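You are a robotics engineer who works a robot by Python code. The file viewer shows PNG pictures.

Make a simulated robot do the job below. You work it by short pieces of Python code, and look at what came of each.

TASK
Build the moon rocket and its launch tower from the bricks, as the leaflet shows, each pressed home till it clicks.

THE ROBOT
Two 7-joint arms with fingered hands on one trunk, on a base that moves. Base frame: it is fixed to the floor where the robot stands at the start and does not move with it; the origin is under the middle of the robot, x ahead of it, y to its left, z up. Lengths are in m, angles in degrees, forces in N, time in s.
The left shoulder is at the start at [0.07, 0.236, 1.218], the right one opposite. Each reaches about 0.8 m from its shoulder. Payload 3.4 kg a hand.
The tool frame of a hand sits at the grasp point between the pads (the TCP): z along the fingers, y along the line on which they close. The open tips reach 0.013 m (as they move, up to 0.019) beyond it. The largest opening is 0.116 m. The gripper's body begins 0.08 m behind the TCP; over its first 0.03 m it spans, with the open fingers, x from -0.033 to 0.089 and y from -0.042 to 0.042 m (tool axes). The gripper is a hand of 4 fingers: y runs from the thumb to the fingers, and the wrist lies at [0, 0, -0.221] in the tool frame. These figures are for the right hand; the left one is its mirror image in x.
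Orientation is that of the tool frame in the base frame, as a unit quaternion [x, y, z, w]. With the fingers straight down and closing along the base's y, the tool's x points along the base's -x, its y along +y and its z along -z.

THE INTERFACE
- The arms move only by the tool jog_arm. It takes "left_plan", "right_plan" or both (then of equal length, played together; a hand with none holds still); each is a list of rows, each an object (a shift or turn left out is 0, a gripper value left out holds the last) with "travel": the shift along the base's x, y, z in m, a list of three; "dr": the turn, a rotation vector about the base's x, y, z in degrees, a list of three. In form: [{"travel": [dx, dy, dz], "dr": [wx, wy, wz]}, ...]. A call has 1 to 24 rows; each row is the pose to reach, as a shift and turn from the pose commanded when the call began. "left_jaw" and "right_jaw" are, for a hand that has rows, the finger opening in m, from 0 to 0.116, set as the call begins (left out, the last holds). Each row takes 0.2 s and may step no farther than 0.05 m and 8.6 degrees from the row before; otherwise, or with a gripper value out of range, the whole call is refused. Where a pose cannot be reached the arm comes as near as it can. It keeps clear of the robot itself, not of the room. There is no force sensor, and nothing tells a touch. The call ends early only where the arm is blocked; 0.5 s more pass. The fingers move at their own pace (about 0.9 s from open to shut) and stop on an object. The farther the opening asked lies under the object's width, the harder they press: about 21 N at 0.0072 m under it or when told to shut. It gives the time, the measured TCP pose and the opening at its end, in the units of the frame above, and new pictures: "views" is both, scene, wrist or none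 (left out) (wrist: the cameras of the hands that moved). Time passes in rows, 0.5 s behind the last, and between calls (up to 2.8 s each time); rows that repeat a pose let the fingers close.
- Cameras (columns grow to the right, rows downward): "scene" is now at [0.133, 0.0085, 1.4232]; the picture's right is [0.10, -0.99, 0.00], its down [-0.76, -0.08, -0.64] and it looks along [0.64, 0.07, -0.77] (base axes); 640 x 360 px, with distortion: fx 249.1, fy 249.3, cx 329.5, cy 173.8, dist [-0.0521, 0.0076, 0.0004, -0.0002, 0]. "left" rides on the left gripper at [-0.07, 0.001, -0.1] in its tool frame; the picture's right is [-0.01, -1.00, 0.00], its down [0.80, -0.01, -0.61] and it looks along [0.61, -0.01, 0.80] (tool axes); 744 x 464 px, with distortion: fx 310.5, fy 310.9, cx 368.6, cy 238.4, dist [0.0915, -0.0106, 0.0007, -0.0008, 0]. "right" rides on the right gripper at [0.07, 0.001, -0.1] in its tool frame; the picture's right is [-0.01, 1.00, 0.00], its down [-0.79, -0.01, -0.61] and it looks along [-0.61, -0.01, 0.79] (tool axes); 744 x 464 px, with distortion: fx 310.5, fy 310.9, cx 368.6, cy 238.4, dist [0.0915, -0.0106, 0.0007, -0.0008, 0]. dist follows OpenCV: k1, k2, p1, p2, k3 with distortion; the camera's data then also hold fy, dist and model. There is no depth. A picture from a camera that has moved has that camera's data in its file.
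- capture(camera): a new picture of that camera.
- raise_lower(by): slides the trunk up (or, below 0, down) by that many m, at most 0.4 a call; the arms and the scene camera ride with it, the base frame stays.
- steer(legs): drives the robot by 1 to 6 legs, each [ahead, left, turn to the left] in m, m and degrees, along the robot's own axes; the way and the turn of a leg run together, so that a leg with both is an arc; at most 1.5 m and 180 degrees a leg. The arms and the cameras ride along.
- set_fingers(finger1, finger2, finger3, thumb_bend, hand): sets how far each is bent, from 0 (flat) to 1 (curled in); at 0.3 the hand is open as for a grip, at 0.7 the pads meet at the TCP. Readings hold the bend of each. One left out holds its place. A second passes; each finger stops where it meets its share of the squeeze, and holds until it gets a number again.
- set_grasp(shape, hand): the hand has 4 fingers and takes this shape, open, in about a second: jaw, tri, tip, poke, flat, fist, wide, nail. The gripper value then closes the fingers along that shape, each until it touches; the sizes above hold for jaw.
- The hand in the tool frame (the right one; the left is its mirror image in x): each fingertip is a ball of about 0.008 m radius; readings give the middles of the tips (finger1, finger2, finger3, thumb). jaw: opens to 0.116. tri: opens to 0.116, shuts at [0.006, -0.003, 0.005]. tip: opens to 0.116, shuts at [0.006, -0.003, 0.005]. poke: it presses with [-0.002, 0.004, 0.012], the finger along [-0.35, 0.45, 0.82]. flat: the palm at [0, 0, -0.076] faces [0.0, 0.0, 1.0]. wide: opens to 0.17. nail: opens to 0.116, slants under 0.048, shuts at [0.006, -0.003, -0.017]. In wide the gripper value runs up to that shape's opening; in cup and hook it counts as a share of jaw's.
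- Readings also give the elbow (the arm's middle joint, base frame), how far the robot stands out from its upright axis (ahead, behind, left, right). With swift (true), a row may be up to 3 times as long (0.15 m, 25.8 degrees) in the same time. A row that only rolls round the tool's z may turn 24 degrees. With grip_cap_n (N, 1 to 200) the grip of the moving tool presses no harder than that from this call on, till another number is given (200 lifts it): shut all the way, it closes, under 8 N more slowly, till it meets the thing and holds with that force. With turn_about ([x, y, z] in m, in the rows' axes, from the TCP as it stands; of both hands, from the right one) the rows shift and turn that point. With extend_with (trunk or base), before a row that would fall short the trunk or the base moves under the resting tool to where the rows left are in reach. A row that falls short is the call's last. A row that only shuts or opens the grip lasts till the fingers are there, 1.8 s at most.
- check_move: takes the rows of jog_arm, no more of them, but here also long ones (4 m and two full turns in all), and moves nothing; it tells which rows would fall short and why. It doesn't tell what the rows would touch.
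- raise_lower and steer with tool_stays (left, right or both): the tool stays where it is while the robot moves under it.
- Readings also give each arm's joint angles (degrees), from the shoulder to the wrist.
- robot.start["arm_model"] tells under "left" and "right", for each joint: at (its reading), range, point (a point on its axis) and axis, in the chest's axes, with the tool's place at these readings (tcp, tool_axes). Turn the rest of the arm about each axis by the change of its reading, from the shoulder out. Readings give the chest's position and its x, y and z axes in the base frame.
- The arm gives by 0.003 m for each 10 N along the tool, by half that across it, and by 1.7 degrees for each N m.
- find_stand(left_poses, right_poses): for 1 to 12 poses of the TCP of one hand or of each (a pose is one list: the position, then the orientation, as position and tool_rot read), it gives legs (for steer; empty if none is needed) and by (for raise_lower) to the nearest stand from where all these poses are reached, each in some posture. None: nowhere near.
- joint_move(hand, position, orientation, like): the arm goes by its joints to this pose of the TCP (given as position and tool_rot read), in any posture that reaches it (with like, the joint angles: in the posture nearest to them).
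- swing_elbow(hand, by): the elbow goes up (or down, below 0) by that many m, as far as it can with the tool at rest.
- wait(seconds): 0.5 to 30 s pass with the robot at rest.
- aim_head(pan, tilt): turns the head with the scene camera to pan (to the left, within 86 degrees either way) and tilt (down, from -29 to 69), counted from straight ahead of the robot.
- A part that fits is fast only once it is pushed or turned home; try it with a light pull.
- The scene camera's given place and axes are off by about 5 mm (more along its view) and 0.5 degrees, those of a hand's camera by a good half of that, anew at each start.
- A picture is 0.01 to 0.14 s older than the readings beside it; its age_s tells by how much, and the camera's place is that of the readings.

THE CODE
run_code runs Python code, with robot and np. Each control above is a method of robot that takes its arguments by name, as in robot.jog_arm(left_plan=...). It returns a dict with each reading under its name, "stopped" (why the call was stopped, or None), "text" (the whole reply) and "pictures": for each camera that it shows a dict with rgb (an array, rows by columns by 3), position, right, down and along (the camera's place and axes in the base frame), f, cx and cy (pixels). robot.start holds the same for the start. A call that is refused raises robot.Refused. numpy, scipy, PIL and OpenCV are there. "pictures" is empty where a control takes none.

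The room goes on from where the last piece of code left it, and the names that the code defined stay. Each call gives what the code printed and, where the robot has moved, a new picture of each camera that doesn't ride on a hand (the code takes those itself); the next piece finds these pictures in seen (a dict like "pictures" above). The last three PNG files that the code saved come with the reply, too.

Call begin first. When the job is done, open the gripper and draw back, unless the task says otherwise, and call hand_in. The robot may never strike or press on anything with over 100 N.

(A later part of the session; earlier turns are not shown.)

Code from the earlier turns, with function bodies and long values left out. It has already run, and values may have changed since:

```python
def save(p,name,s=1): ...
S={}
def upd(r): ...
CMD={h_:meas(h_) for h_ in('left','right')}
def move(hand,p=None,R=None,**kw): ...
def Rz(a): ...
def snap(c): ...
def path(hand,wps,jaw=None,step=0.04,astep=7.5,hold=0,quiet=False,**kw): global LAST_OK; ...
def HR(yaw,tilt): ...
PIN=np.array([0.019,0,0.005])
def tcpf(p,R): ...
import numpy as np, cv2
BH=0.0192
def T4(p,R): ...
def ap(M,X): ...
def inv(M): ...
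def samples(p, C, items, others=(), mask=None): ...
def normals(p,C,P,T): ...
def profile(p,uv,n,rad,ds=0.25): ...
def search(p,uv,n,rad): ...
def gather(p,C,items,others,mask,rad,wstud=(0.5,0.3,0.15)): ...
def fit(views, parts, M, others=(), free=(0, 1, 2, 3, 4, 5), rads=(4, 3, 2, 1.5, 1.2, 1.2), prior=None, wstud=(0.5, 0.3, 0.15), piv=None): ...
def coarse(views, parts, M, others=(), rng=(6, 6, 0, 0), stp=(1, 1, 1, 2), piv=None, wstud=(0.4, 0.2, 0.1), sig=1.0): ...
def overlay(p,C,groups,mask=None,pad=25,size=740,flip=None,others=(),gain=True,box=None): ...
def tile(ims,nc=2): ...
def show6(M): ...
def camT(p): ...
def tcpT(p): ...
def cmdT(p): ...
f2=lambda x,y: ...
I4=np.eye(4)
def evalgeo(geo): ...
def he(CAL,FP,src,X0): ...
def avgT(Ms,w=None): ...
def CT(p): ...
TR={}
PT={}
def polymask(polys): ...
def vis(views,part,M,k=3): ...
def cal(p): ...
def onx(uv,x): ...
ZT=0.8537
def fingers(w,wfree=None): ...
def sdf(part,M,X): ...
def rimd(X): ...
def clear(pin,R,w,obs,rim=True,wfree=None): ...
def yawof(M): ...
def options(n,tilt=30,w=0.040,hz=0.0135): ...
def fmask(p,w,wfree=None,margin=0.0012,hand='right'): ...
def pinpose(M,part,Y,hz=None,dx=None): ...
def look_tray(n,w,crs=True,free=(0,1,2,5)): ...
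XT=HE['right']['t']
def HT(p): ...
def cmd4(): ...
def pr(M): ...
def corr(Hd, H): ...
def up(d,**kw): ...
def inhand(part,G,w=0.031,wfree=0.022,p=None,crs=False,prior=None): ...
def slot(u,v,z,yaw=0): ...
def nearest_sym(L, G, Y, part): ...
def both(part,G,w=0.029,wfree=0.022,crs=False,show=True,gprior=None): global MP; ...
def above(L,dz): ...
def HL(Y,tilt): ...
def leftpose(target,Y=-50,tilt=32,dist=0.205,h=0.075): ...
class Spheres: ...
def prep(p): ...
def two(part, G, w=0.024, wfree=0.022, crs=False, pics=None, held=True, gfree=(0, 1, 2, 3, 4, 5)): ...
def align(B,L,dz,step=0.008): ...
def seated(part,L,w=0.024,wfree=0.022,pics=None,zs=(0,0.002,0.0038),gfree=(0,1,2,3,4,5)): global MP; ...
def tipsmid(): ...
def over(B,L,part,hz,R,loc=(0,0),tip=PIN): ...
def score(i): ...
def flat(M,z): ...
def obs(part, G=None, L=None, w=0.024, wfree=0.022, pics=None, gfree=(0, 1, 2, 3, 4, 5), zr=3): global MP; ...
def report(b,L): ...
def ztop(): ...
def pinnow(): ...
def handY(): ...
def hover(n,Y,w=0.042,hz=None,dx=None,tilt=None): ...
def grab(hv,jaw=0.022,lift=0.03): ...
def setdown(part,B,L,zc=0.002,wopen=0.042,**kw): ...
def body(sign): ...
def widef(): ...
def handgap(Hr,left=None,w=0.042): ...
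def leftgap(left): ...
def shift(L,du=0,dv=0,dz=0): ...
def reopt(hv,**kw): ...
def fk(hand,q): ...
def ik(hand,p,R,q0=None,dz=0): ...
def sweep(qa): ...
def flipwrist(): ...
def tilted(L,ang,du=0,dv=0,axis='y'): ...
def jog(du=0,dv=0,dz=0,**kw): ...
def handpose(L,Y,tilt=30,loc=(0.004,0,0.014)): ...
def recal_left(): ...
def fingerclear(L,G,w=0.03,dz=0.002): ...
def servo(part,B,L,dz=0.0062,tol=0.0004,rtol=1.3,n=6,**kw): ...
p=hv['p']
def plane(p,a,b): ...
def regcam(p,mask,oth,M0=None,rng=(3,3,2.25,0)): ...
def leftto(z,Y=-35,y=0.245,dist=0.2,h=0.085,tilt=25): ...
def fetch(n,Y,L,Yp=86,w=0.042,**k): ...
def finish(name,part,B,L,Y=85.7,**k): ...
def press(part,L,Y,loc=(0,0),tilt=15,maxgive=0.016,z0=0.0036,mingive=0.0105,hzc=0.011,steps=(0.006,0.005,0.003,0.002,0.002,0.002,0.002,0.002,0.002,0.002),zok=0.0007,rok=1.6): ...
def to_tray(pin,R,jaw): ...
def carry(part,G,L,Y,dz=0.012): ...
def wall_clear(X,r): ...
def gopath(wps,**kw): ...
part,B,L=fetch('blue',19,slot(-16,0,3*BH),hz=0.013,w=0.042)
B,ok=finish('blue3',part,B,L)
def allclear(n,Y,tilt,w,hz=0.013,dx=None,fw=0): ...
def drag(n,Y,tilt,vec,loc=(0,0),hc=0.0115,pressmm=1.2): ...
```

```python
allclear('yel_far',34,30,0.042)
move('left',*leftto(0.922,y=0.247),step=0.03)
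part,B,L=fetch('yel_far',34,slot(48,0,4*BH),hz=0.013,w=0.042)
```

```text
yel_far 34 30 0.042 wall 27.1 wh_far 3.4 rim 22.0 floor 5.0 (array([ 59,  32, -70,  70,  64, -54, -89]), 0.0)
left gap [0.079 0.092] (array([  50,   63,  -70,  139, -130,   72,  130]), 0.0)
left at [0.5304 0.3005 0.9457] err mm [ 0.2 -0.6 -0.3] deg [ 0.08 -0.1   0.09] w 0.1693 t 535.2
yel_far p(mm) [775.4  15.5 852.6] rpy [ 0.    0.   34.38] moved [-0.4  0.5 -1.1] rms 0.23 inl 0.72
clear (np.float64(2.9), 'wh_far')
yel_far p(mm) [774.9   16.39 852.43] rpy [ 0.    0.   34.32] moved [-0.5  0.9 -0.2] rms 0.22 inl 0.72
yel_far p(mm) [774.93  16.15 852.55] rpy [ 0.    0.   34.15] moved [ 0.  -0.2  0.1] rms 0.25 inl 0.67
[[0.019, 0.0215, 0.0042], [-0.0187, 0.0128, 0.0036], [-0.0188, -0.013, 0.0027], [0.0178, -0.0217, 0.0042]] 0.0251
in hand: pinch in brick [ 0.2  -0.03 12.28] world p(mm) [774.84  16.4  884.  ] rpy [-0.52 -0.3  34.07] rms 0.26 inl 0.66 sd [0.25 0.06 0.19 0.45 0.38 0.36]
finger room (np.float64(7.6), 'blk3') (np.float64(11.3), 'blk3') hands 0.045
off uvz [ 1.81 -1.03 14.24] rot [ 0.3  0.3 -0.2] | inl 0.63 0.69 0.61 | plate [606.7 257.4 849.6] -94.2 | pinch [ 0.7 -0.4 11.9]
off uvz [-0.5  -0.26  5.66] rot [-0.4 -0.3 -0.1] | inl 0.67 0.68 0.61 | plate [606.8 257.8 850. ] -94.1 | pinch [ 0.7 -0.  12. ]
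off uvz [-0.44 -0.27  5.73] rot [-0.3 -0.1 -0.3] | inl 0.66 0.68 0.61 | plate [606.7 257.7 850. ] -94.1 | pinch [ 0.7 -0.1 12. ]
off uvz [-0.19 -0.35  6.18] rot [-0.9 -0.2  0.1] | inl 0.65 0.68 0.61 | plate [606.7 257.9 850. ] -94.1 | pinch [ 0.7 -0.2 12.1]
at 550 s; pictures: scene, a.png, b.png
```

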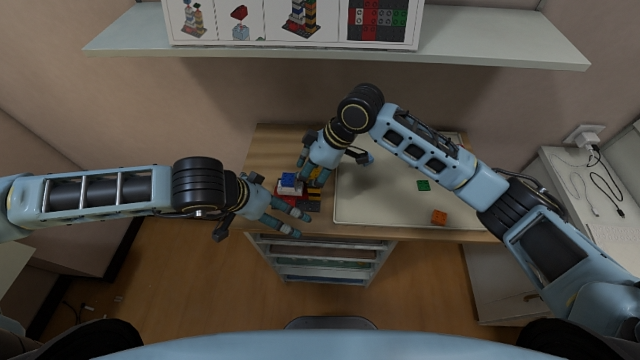

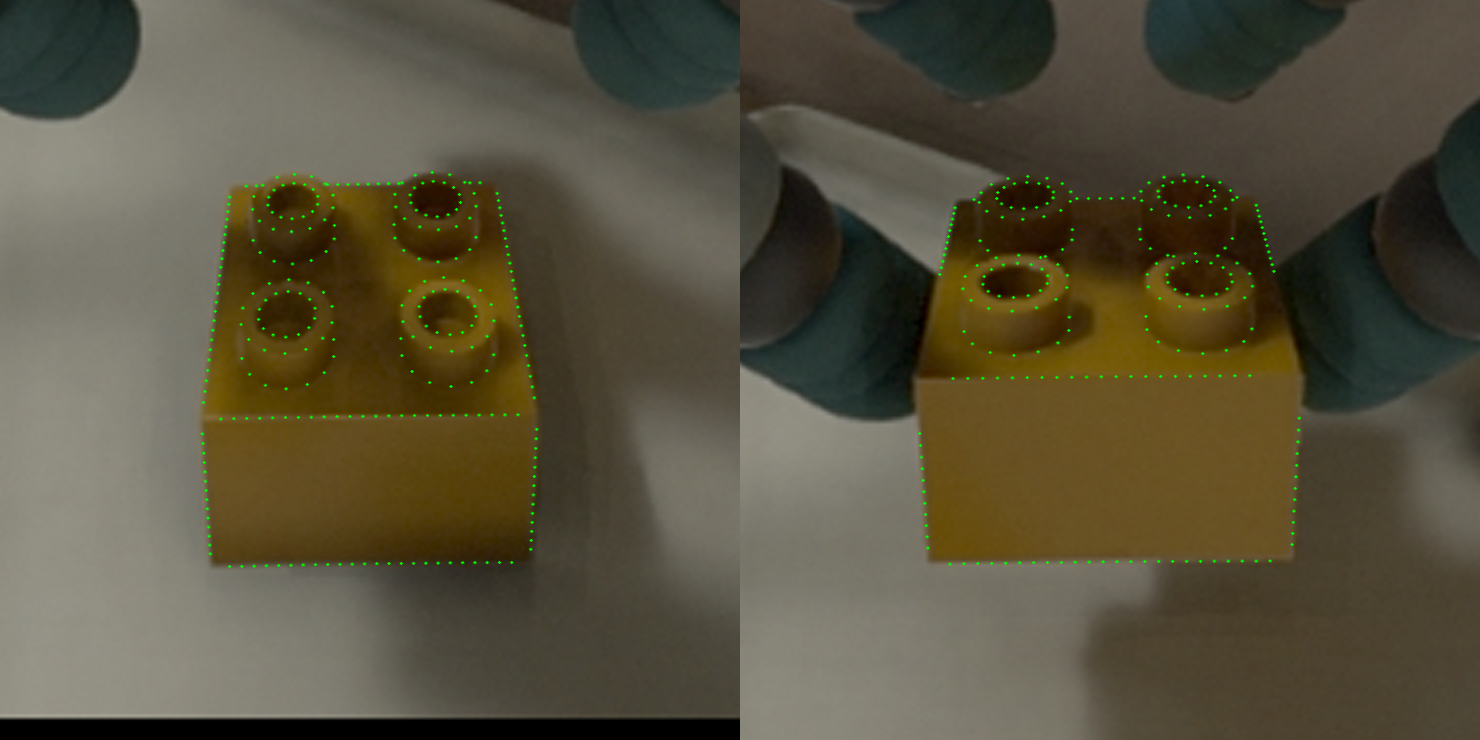

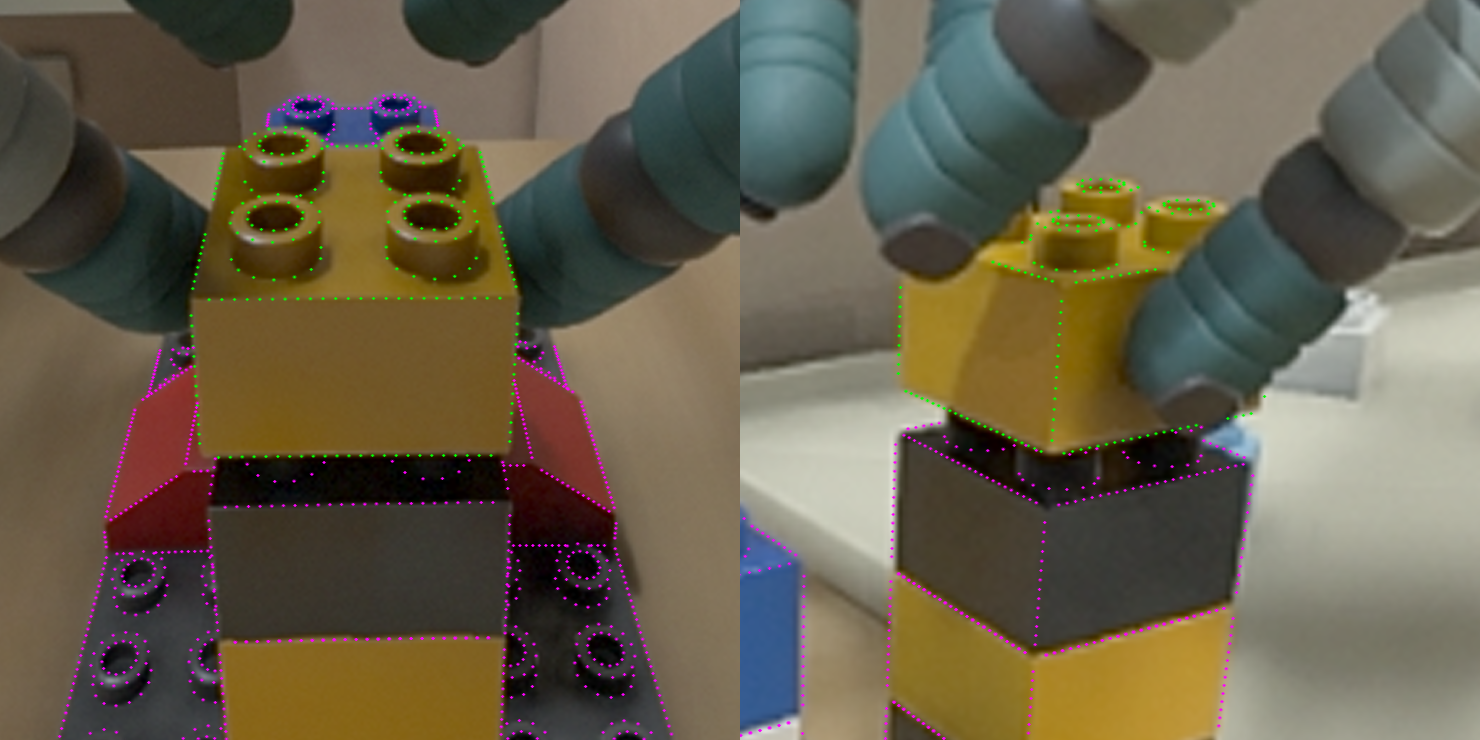

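```python
B,ok=finish('yel4',part,B,L)
```

```text
off uvz [-0.19 -0.35  6.18] rot [-0.9 -0.2  0.1] | inl 0.65 0.68 0.61 | plate [606.7 257.9 850. ] -94.1 | pinch [ 0.7 -0.2 12.1]
off uvz [-0.    0.02  3.49] rot [-0.5  0.   0.1] | inl 0.65 0.68 0.62 | plate [606.7 258.4 850. ] -94.1 | pinch [ 0.7 -0.1 11.8]
off uvz [ 0.   -0.15  3.3 ] rot [-0.6  0.   0. ] | inl 0.62 0.71 0.61 | plate [607.2 258.5 849.8] -94.0 | pinch [ 1.2 -1.1 41.6]
off uvz [-0.04  0.04  3.34] rot [-0.4  0.1  0.1] | inl 0.63 0.73 0.62 | plate [606.5 257.6 850.3] -94.1 | pinch [ 0.9  0.3 39.3]
off uvz [ 0.01 -0.02  3.34] rot [-0.6 -0.  -0.2] | inl 0.66 0.72 0.62 | plate [607.4 257.8 849.2] -94.1 | pinch [-0.1  0.4 32.8]
 dep 9 give [-0.  -1.1  3.6] off uvz [0.13 0.09 1.78] rot [ 3.2 -4.  -0.1] | inl 0.66 0.74 0.61 | plate [606.9 257.5 849. ] -94.0 | pinch [-1.8 -0.9 30.7]
 dep 14 give [-0.9 -1.4  8.7] off uvz [ 0.03 -0.22 -0.08] rot [-0.1 -0.3  0.6] | inl 0.68 0.75 0.63 | plate [606.7 258.3 850.1] -94.1 | pinch [-1.2  0.3 30.9]
 dep 17 give [-1.  -1.3 11.5] off uvz [ 0.05 -0.22 -0.04] rot [-0.  -0.3  0.5] | inl 0.68 0.75 0.63 | plate [606.8 258.4 850. ] -94.1 | pinch [-1.2  0.5 30.7]
off uvz [-0.02  0.02 -0.11] rot [ 0.2 -0.1  0.2] | inl 0.63 0.69 0.62 | plate [606.1 258.7 849.8] -94.2 | pinch [-0.9 -0.6 48.8]
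HOME
at 561 s; pictures: scene, b.png
```

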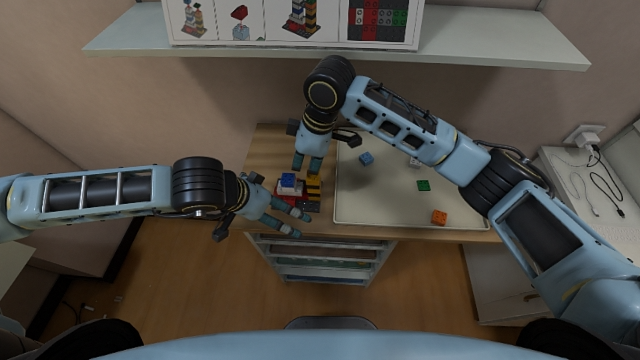

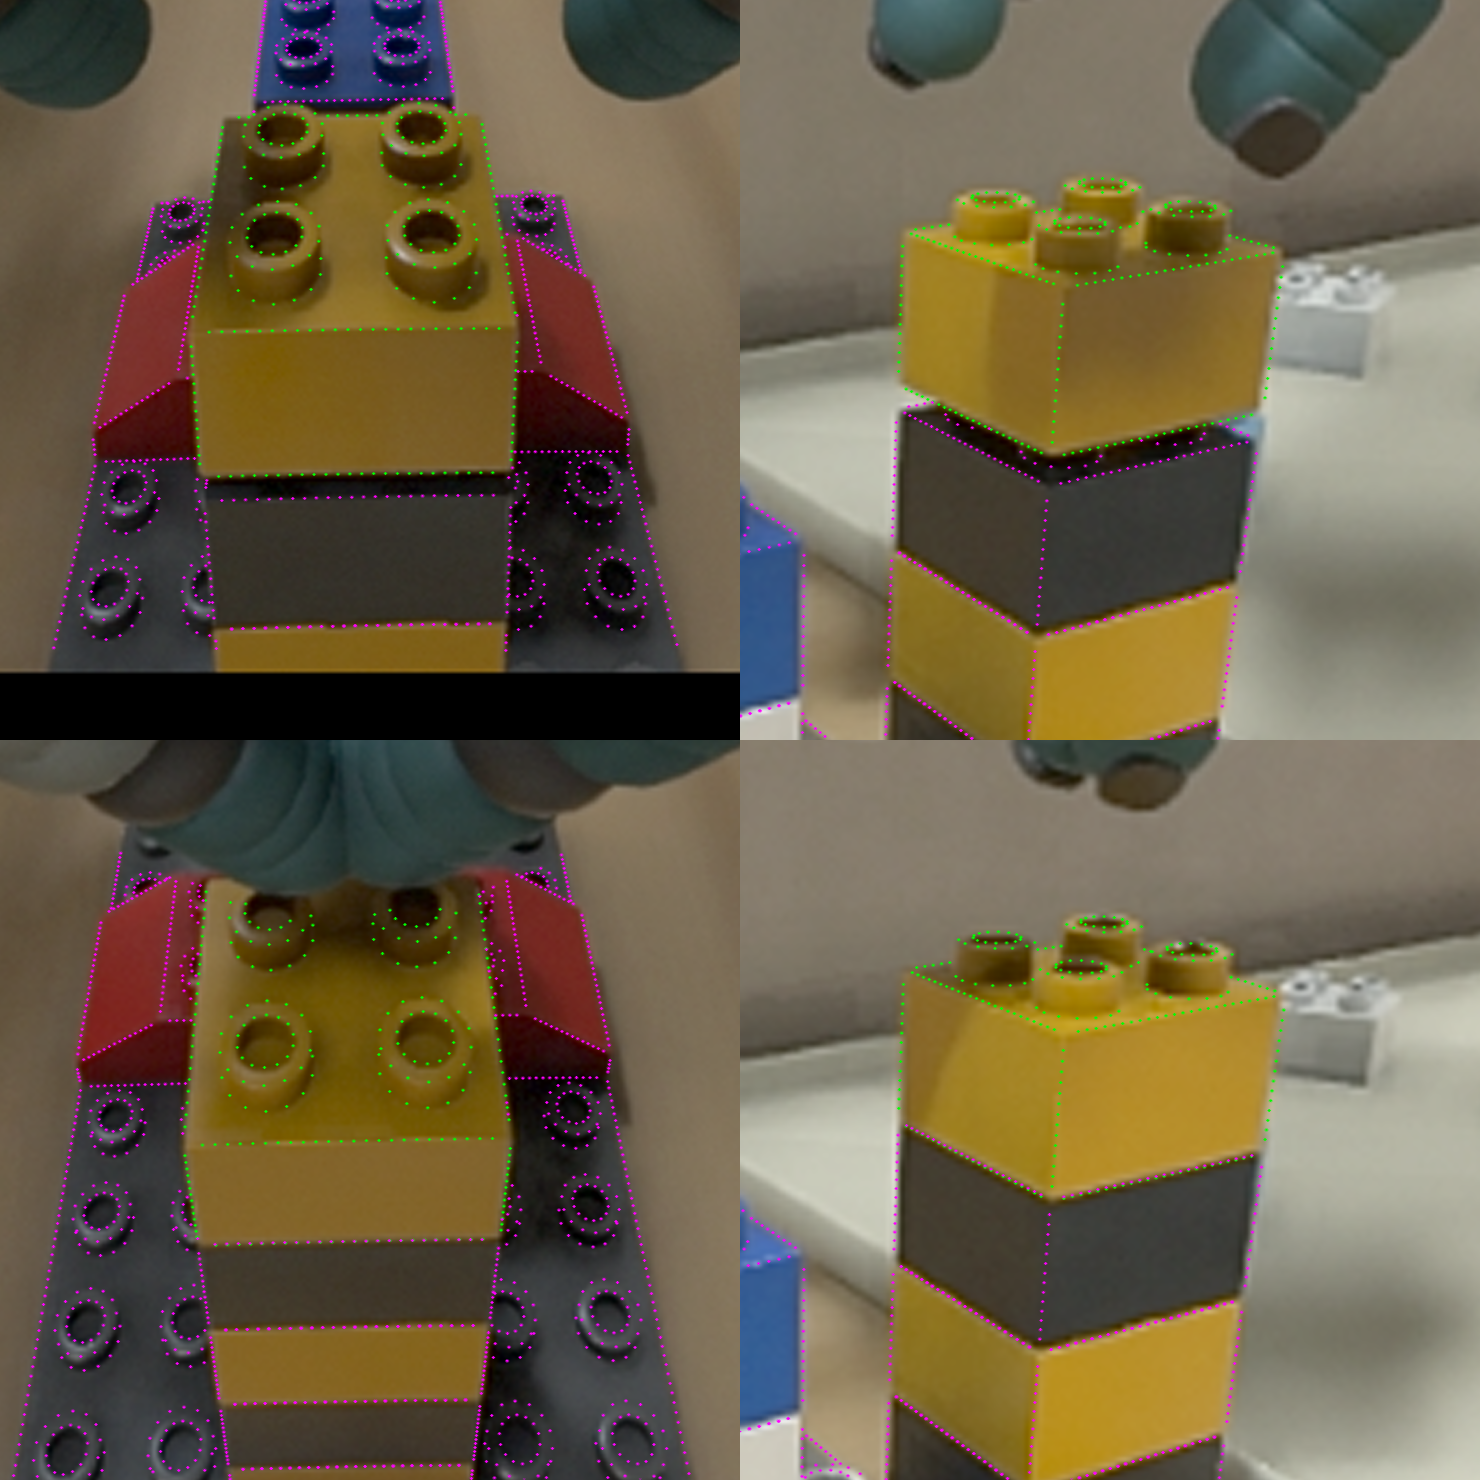

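```python
ENTRY=np.array([0.585,0.09,0.935])
move('left',*leftto(0.925,y=0.256),step=0.03)
part,B,L=fetch('wh_right',71,slot(-16,0,4*BH),hz=0.013,w=0.042)
```

```text
left gap [0.087 0.095] (array([  50,   65,  -70,  139, -129,   72,  129]), 0.0)
left at [0.5305 0.3106 0.9482] err mm [ 0.6  0.5 -0.8] deg [-0.05 -0.06  0.17] w 0.1693 t 562.0
wh_right p(mm) [708.07 -76.78 853.38] rpy [  0.     0.   -18.89] moved [-0.2 -0.8 -1. ] rms 0.25 inl 0.67
clear (np.float64(13.6), 'wh_far')
wh_right p(mm) [708.23 -77.35 853.66] rpy [  0.     0.   -19.15] moved [ 0.2 -0.6  0.3] rms 0.25 inl 0.68
wh_right p(mm) [709.26 -77.2  854.44] rpy [  0.    0.  -19.4] moved [1.  0.1 0.8] rms 0.24 inl 0.7
wh_right p(mm) [708.75 -77.17 854.24] rpy [  0.     0.   -19.27] moved [-0.5  0.  -0.2] rms 0.24 inl 0.69
[[0.0185, 0.0224, 0.0053], [-0.0186, 0.0161, 0.0035], [-0.0185, -0.0156, 0.0038], [0.019, -0.0208, 0.0053]] 0.024
in hand: pinch in brick [ 0.75 -0.35 13.11] world p(mm) [707.31 -76.5  882.95] rpy [ -0.01   0.04 -19.19] rms 0.25 inl 0.68 sd [0.06 0.24 0.18 0.3  0.43 0.36]
finger room (np.float64(7.6), 'blue3') (np.float64(11.4), 'blue3') hands 0.037
off uvz [ 0.64 -0.49 14.86] rot [-0.3  0.2  0.2] | inl 0.69 0.63 0.63 | plate [607.2 258.9 849.9] -94.3 | pinch [ 0.7  0.1 12.8]
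off uvz [-0.48 -0.03  5.64] rot [-0.2  0.2  0. ] | inl 0.68 0.62 0.64 | plate [607.  258.7 850.4] -94.3 | pinch [ 0.6  0.1 12.9]
off uvz [-0.65 -0.16  5.51] rot [-0.   0.3 -0. ] | inl 0.68 0.63 0.65 | plate [606.9 258.7 850.4] -94.3 | pinch [ 0.8 -0.  13.1]
off uvz [0.6  0.17 6.09] rot [-0.   0.1  0. ] | inl 0.66 0.63 0.63 | plate [606.8 259.  849.7] -94.3 | pinch [ 0.6  0.2 12.8]
off uvz [ 0.36 -0.01  5.84] rot [ 0.   0.2 -0. ] | inl 0.67 0.64 0.64 | plate [606.8 259.1 849.6] -94.3 | pinch [ 0.8  0.  13.1]
at 581 s; pictures: scene, a.png, b.png
```

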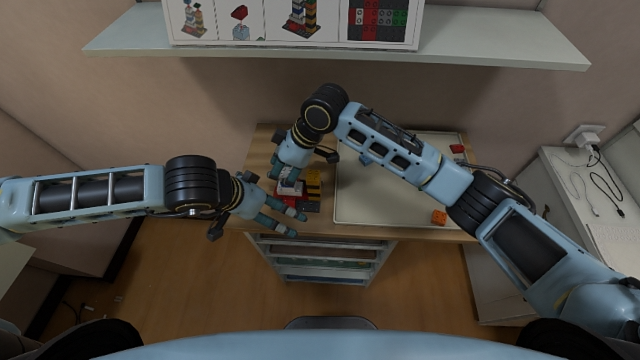

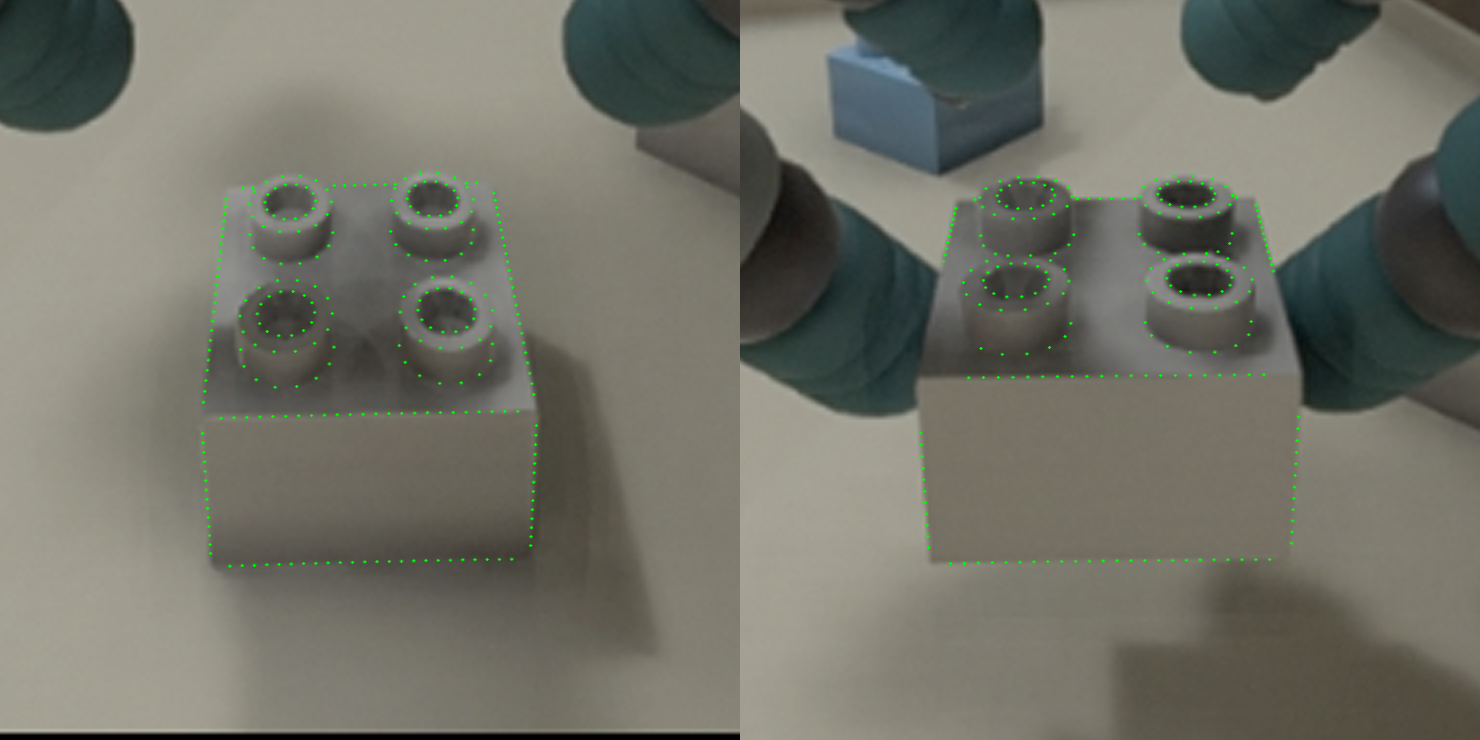

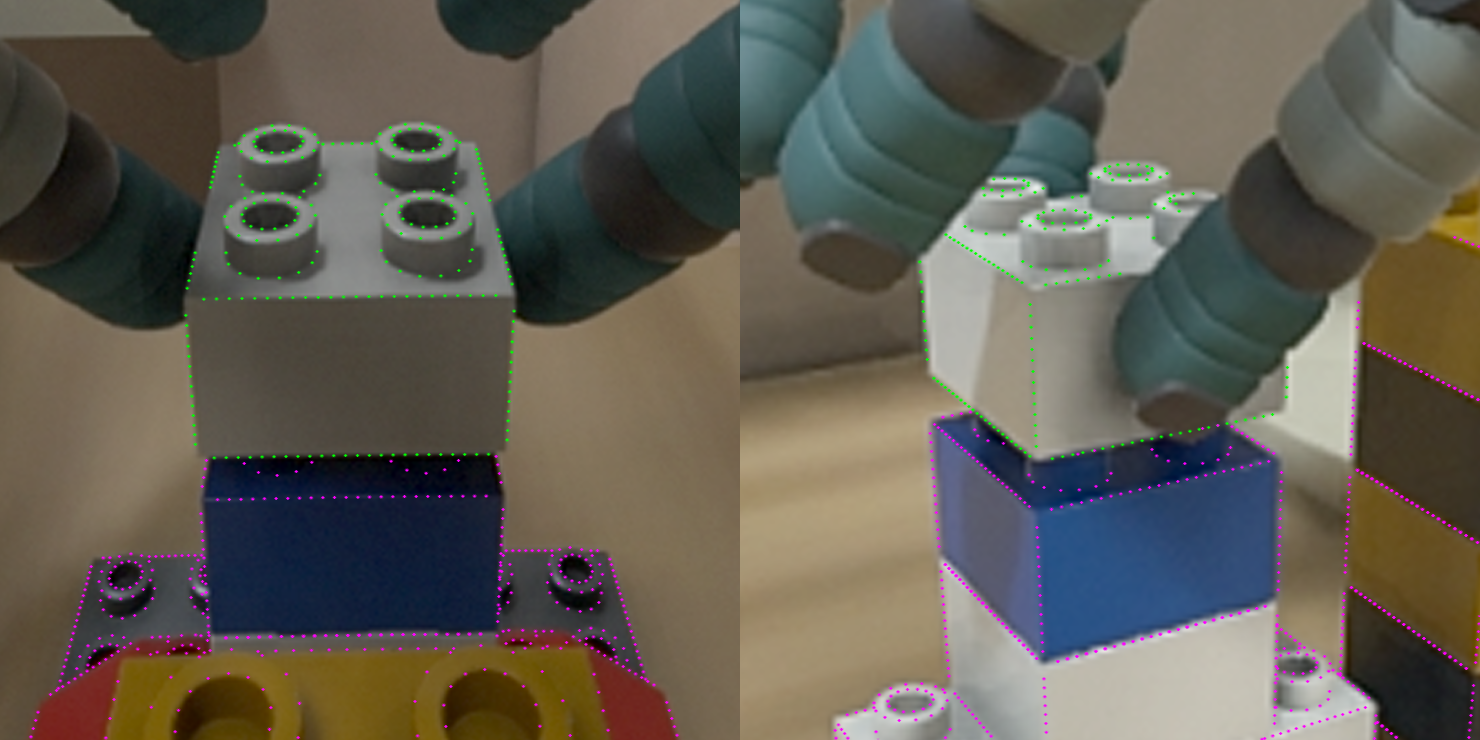

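```python
B,ok=finish('wh4',part,B,L)
```

```text
off uvz [ 0.36 -0.01  5.84] rot [ 0.   0.2 -0. ] | inl 0.67 0.64 0.64 | plate [606.8 259.1 849.6] -94.3 | pinch [ 0.8  0.  13.1]
off uvz [-0.01  0.11  3.35] rot [ 0.5 -0.3  0.1] | inl 0.69 0.68 0.64 | plate [606.6 259.4 849.9] -94.3 | pinch [ 0.4 -0.2 12.6]
off uvz [-0.04  0.01  3.25] rot [ 0.3  0.2 -0.1] | inl 0.61 0.71 0.63 | plate [606.3 259.2 849.2] -94.2 | pinch [ 1.  -0.2 41.5]
off uvz [-0.09  0.06  3.29] rot [ 0.2  0.4 -0.2] | inl 0.65 0.71 0.63 | plate [606.5 258.9 850. ] -94.1 | pinch [ 0.1  0.5 39.3]
off uvz [-0.13  0.1   3.33] rot [ 0.4  0.6 -0.3] | inl 0.65 0.70 0.63 | plate [606.7 259.1 849.9] -94.2 | pinch [ 0.4  1.  33.2]
 dep 9 give [-3.3 -1.5  5.7] off uvz [-0.04  0.27  2.  ] rot [ 4.3 -2.6 -0.4] | inl 0.62 0.69 0.63 | plate [605.9 258.6 850.2] -94.2 | pinch [ 0.8 -1.4 31.2]
 dep 14 give [-2.1 -2.   8. ] off uvz [-0.11  0.1  -0.04] rot [ 0.1  0.6 -0.4] | inl 0.69 0.67 0.65 | plate [606.2 259.2 850.1] -94.2 | pinch [-1.3 -0.7 31. ]
 dep 17 give [-2.4 -2.  10.7] off uvz [-0.08  0.12 -0.11] rot [-0.1  0.6 -0.4] | inl 0.68 0.67 0.65 | plate [606.2 259.3 850.1] -94.3 | pinch [-1.8 -0.6 30.7]
off uvz [ 0.    0.07 -0.14] rot [ 0.2  0.7 -0.2] | inl 0.66 0.71 0.64 | plate [606.8 259.8 850.3] -94.4 | pinch [ 0.1 -0.7 49.5]
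HOME
at 593 s; pictures: scene, b.png
```

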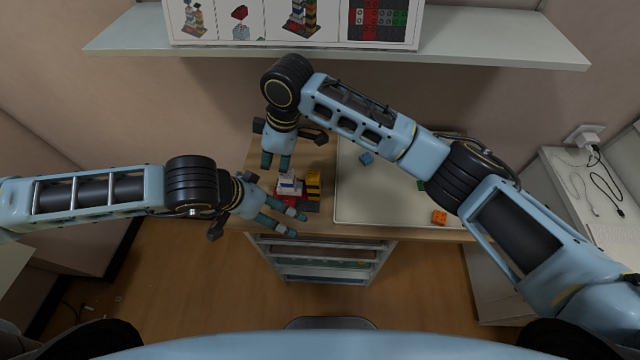

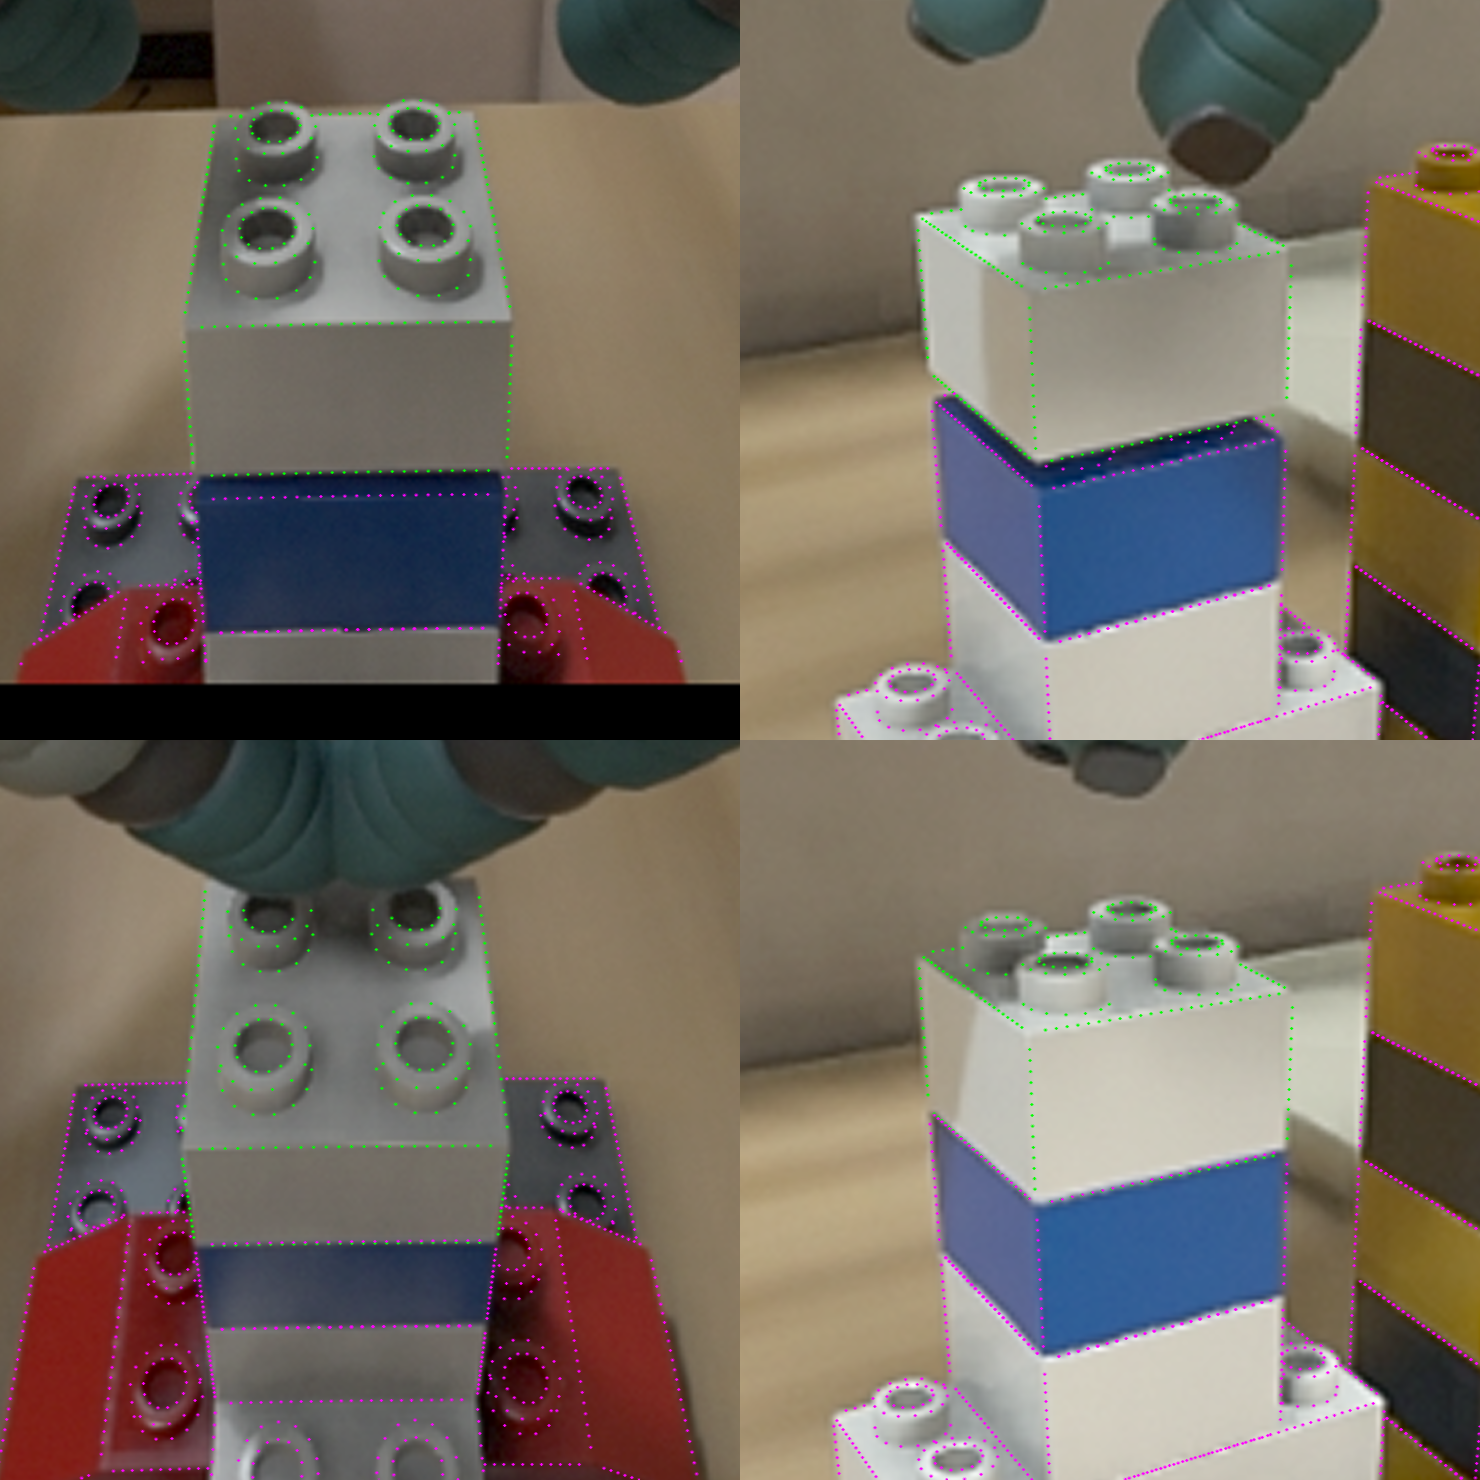

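```python
drag('grey',-5,30,np.array([-0.012,0.048]),hc=0.0112,pressmm=1.0)
```

```text
grey p(mm) [ 677.3  -207.14  854.25] rpy [ 0.    0.   -8.78] moved [-0.8  0.5  1.3] rms 0.21 inl 0.75
grey p(mm) [ 678.2  -208.13  853.47] rpy [ 0.    0.   -8.85] moved [ 0.9 -1.  -0.3] rms 0.23 inl 0.71
right at [ 0.6925 -0.2091  0.8854] err mm [-1.4  0.4  3.2] deg [ 0.41  0.1  -0.55] w 0.0 t 601.2
right at [ 0.6806 -0.1608  0.8842] err mm [-1.3  0.7  2. ] deg [ 0.29  0.1  -0.58] w 0.0 t 604.1
grey p(mm) [ 667.45 -159.77  854.02] rpy [ 0.    0.   -8.57] 0.72
at 605 s; pictures: scene, b.png
```

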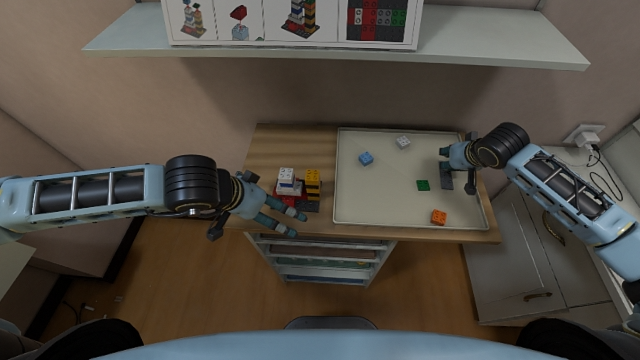

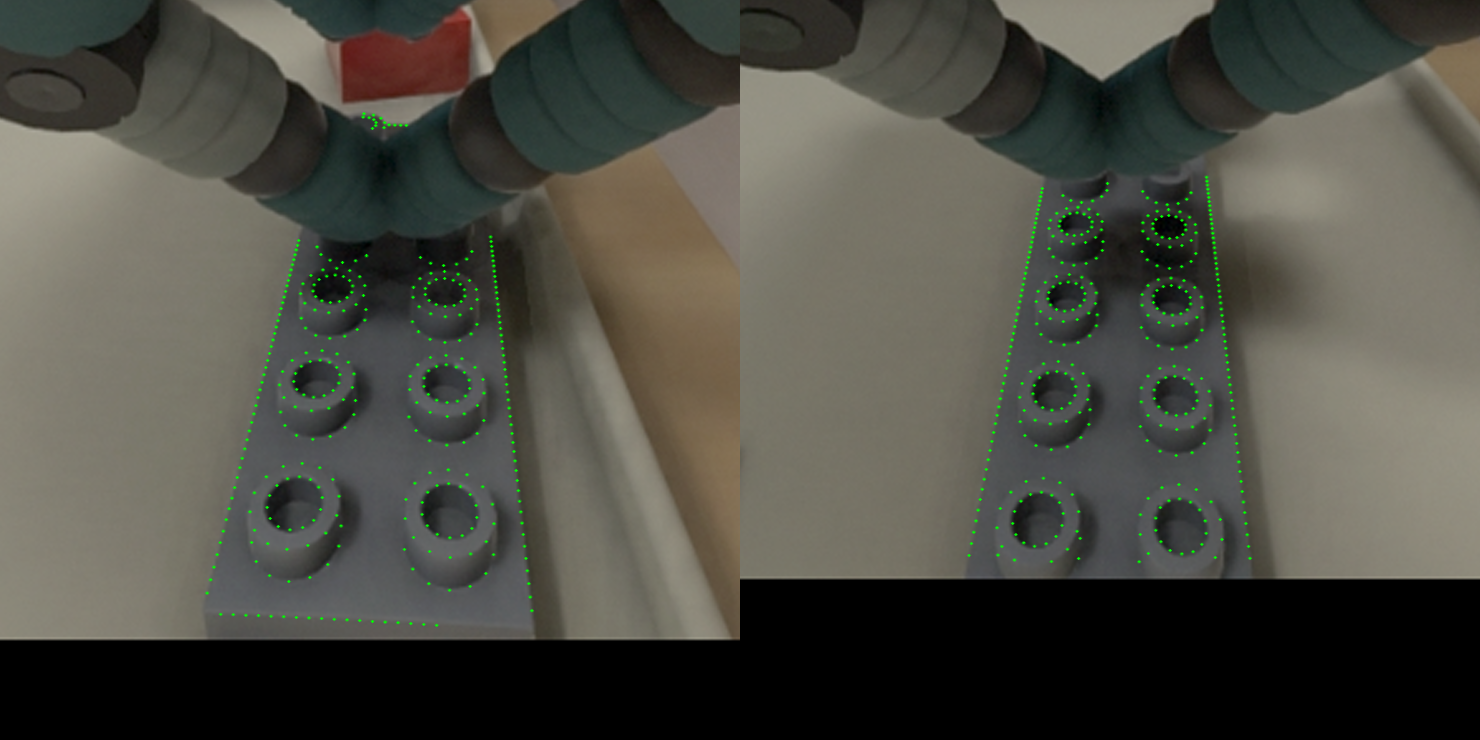

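```python
def grab_thin(hv,jaw=0.025,lift=0.008,sink=0.002,**kw):
    n=hv['n']; part=PT[n]; p=hv['p']; R=hv['R']; pin=hv['pin']
    a,b=corr(T4(tcpf(pin,R),R),HT(p)); path('right',[(a+[0,0,0.022],b),(a+[0,0,0.008],b,0.01)],quiet=True,hold=1)
    for k in range(4):
        p,C,m,M=look_tray(n,hv['w']); TR[n]=M; pin,Y=pinpose(M,part,hv['Y'],0.0105,hv['dx']); R=HR(Y,hv['tilt'])
        a,b=corr(T4(tcpf(pin,R),R),HT(p)); e=a-CMD['right'][0]
        if np.linalg.norm(e)<0.001 or k==3: break
        move('right',CMD['right'][0]+e*(1 if k==0 else 0.7),b,step=0.006,quiet=True,hold=1)
    up(e[2]-0.002-sink,step=0.002,hold=1)
    p,C,m,M=look_tray(n,hv['w']); G=inv(HT(p))@M; print('pinch',ap(inv(G),PIN[None])[0]*1e3)
    move('right',jaw=jaw,hold=4,**kw); print(S['right_fingertips'])
    p,m,G=inhand(part,G,crs=True); o1=overlay(p,XT,[[(part,G)]],m,pad=45,flip=True)
    up(lift+sink,step=0.004); print(S['right_fingertips'],S['right_grip_width'])
    p,m,G=inhand(part,G,crs=True)
    return G,tile([o1,overlay(p,XT,[[(part,G)]],m,pad=45,flip=True)])
hv=hover('grey',-9,w=0.042,hz=0.0085); G,o=grab_thin(hv); save(o,'b.png')
```

```text
grey p(mm) [ 667.56 -159.48  854.04] rpy [ 0.    0.   -8.58] moved [0.1 0.3 0. ] rms 0.2 inl 0.76
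clear (np.float64(20.2), 'green')
grey p(mm) [ 667.98 -160.5   854.31] rpy [ 0.    0.   -8.57] moved [ 0.4 -1.   0.3] rms 0.27 inl 0.65
grey p(mm) [ 668.4  -160.52  853.24] rpy [ 0.    0.   -8.59] moved [ 0.4 -0.  -1.1] rms 0.27 inl 0.64
right at [ 0.6819 -0.1615  0.8777] err mm [-1.9  2.7  6.8] deg [ 0.13  0.16 -0.41] w 0.0426 t 609.1
grey p(mm) [ 667.58 -159.3   854.31] rpy [ 0.    0.   -8.61] moved [-0.8  1.2  1.1] rms 0.26 inl 0.66
pinch [ 0.4176 -0.076  10.0768]
right at [ 0.6827 -0.1616  0.8794] err mm [-1.1  2.6  8.5] deg [ 0.02  0.17 -0.44] w 0.0227 t 610.7
[[0.0189, 0.0168, 0.0027], [-0.0188, 0.0166, 0.0038], [-0.019, -0.0168, 0.0035], [0.0182, -0.0143, 0.0014]]
in hand: pinch in brick [ 1.61 -2.62 11.38] world p(mm) [ 667.87 -156.79  853.99] rpy [-0.01 -0.12 -8.47] rms 0.29 inl 0.61 sd [0.14 0.04 0.12 0.31 0.12 0.08]
right at [ 0.6828 -0.1622  0.8827] err mm [-1.   2.   1.8] deg [-0.01  0.17 -0.33] w 0.025 t 611.9
[[0.0191, 0.0205, 0.0049], [-0.0189, 0.0202, 0.005], [-0.0192, -0.0199, 0.0053], [0.0186, -0.0201, 0.0045]] 0.025
in hand: pinch in brick [ 1.27 -4.46 15.51] world p(mm) [ 667.39 -156.55  853.63] rpy [-0.13 -0.12 -8.22] rms 0.26 inl 0.66 sd [0.15 0.04 0.13 0.31 0.13 0.07]
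at 612 s; pictures: scene, b.png
```

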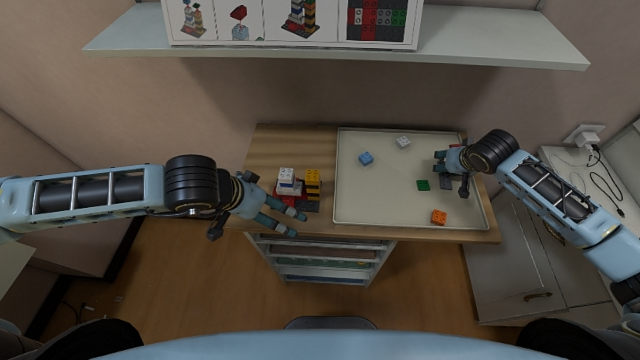

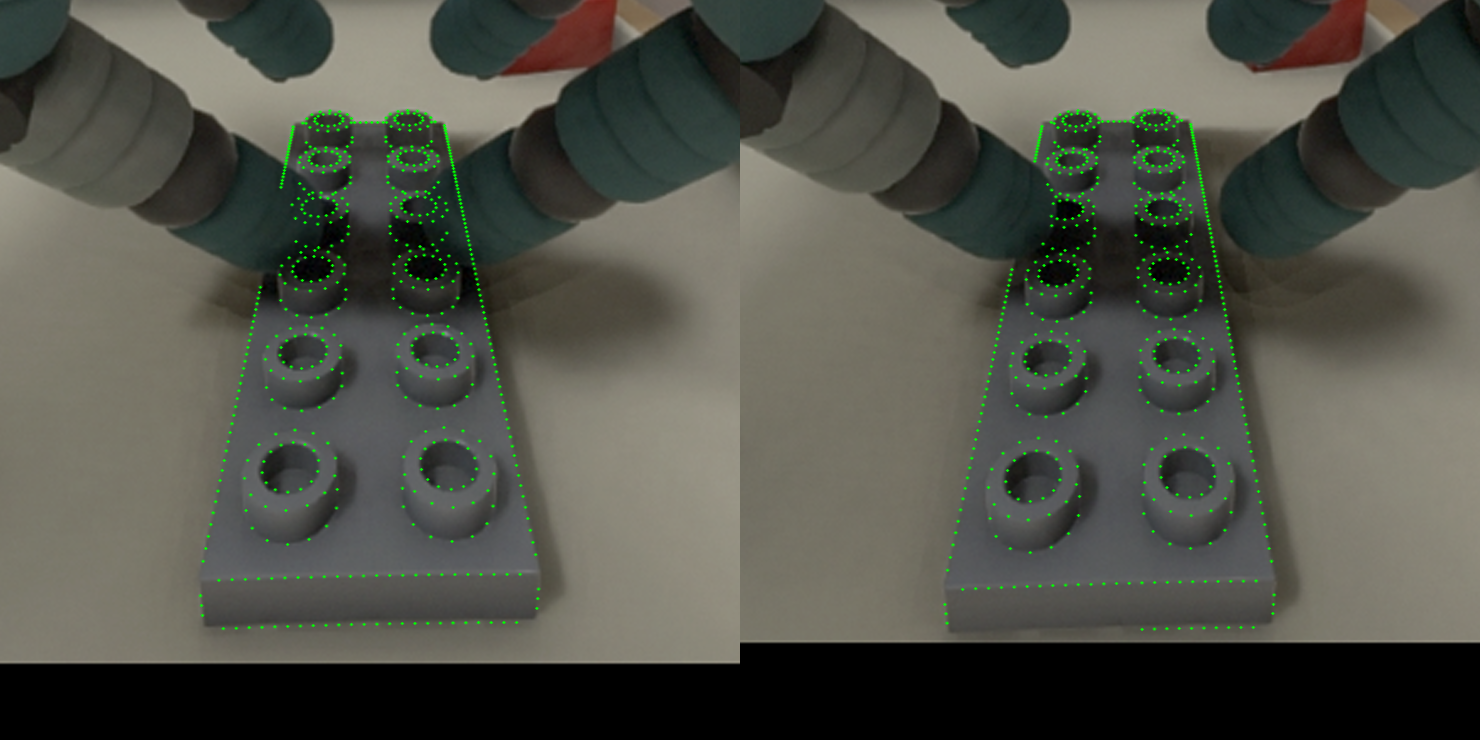

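```python
up(0.035,step=0.01,quiet=True); M=TR['grey']=flat(HT(p)@G if False else T4((0.6675,-0.1566,0.8537),Rz(-8.3)),0.8537)
R=HR(-8.3,0); move('right',np.array([0.6675,-0.1566,0.8537+0.02]),R)
upd(robot.set_grasp(shape='nail',hand='right')); print(S['right_fingertips'],S['right_grip_width'])
for w in(0.048,0.042): move('right',jaw=w,hold=3,quiet=True); print(w,S['right_fingertips'],S['right_grip_width'])
p=snap('right'); save(p['rgb'][::-1,::-1],'a.png',2)
for uv in[(286,214),(238,234),(71,286),(451,214),(503,234),(671,256)]: print(uv,onx(uv,0.019))
```

```text
right at [ 0.6665 -0.1548  0.8753] err mm [-1.   1.8  1.6] deg [-0.21  0.25 -0.42] w 0.0251 t 614.7
[[0.0186, 0.0635, 0.0046], [-0.0182, 0.0637, 0.0042], [-0.0185, -0.0629, 0.0047], [0.0186, -0.065, 0.0047]] 0.1148
0.048 [[0.0189, 0.0277, -0.0133], [-0.0186, 0.0288, -0.0131], [-0.019, -0.0276, -0.0129], [0.0196, -0.0287, -0.0139]] 0.0477
0.042 [[0.0191, 0.0267, -0.0142], [-0.019, 0.0271, -0.0153], [-0.0186, -0.0272, -0.0141], [0.0193, -0.027, -0.0143]] 0.0423
(286, 214) [ 0.019  -0.0254 -0.0199]
(238, 234) [ 0.019  -0.0367 -0.0302]
(71, 286) [ 0.019  -0.0666 -0.0493]
(451, 214) [ 0.019   0.026  -0.0208]
(503, 234) [ 0.019   0.0382 -0.0314]
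(671, 256) [ 0.019   0.0741 -0.0409]
at 619 s; pictures: scene, a.png
```

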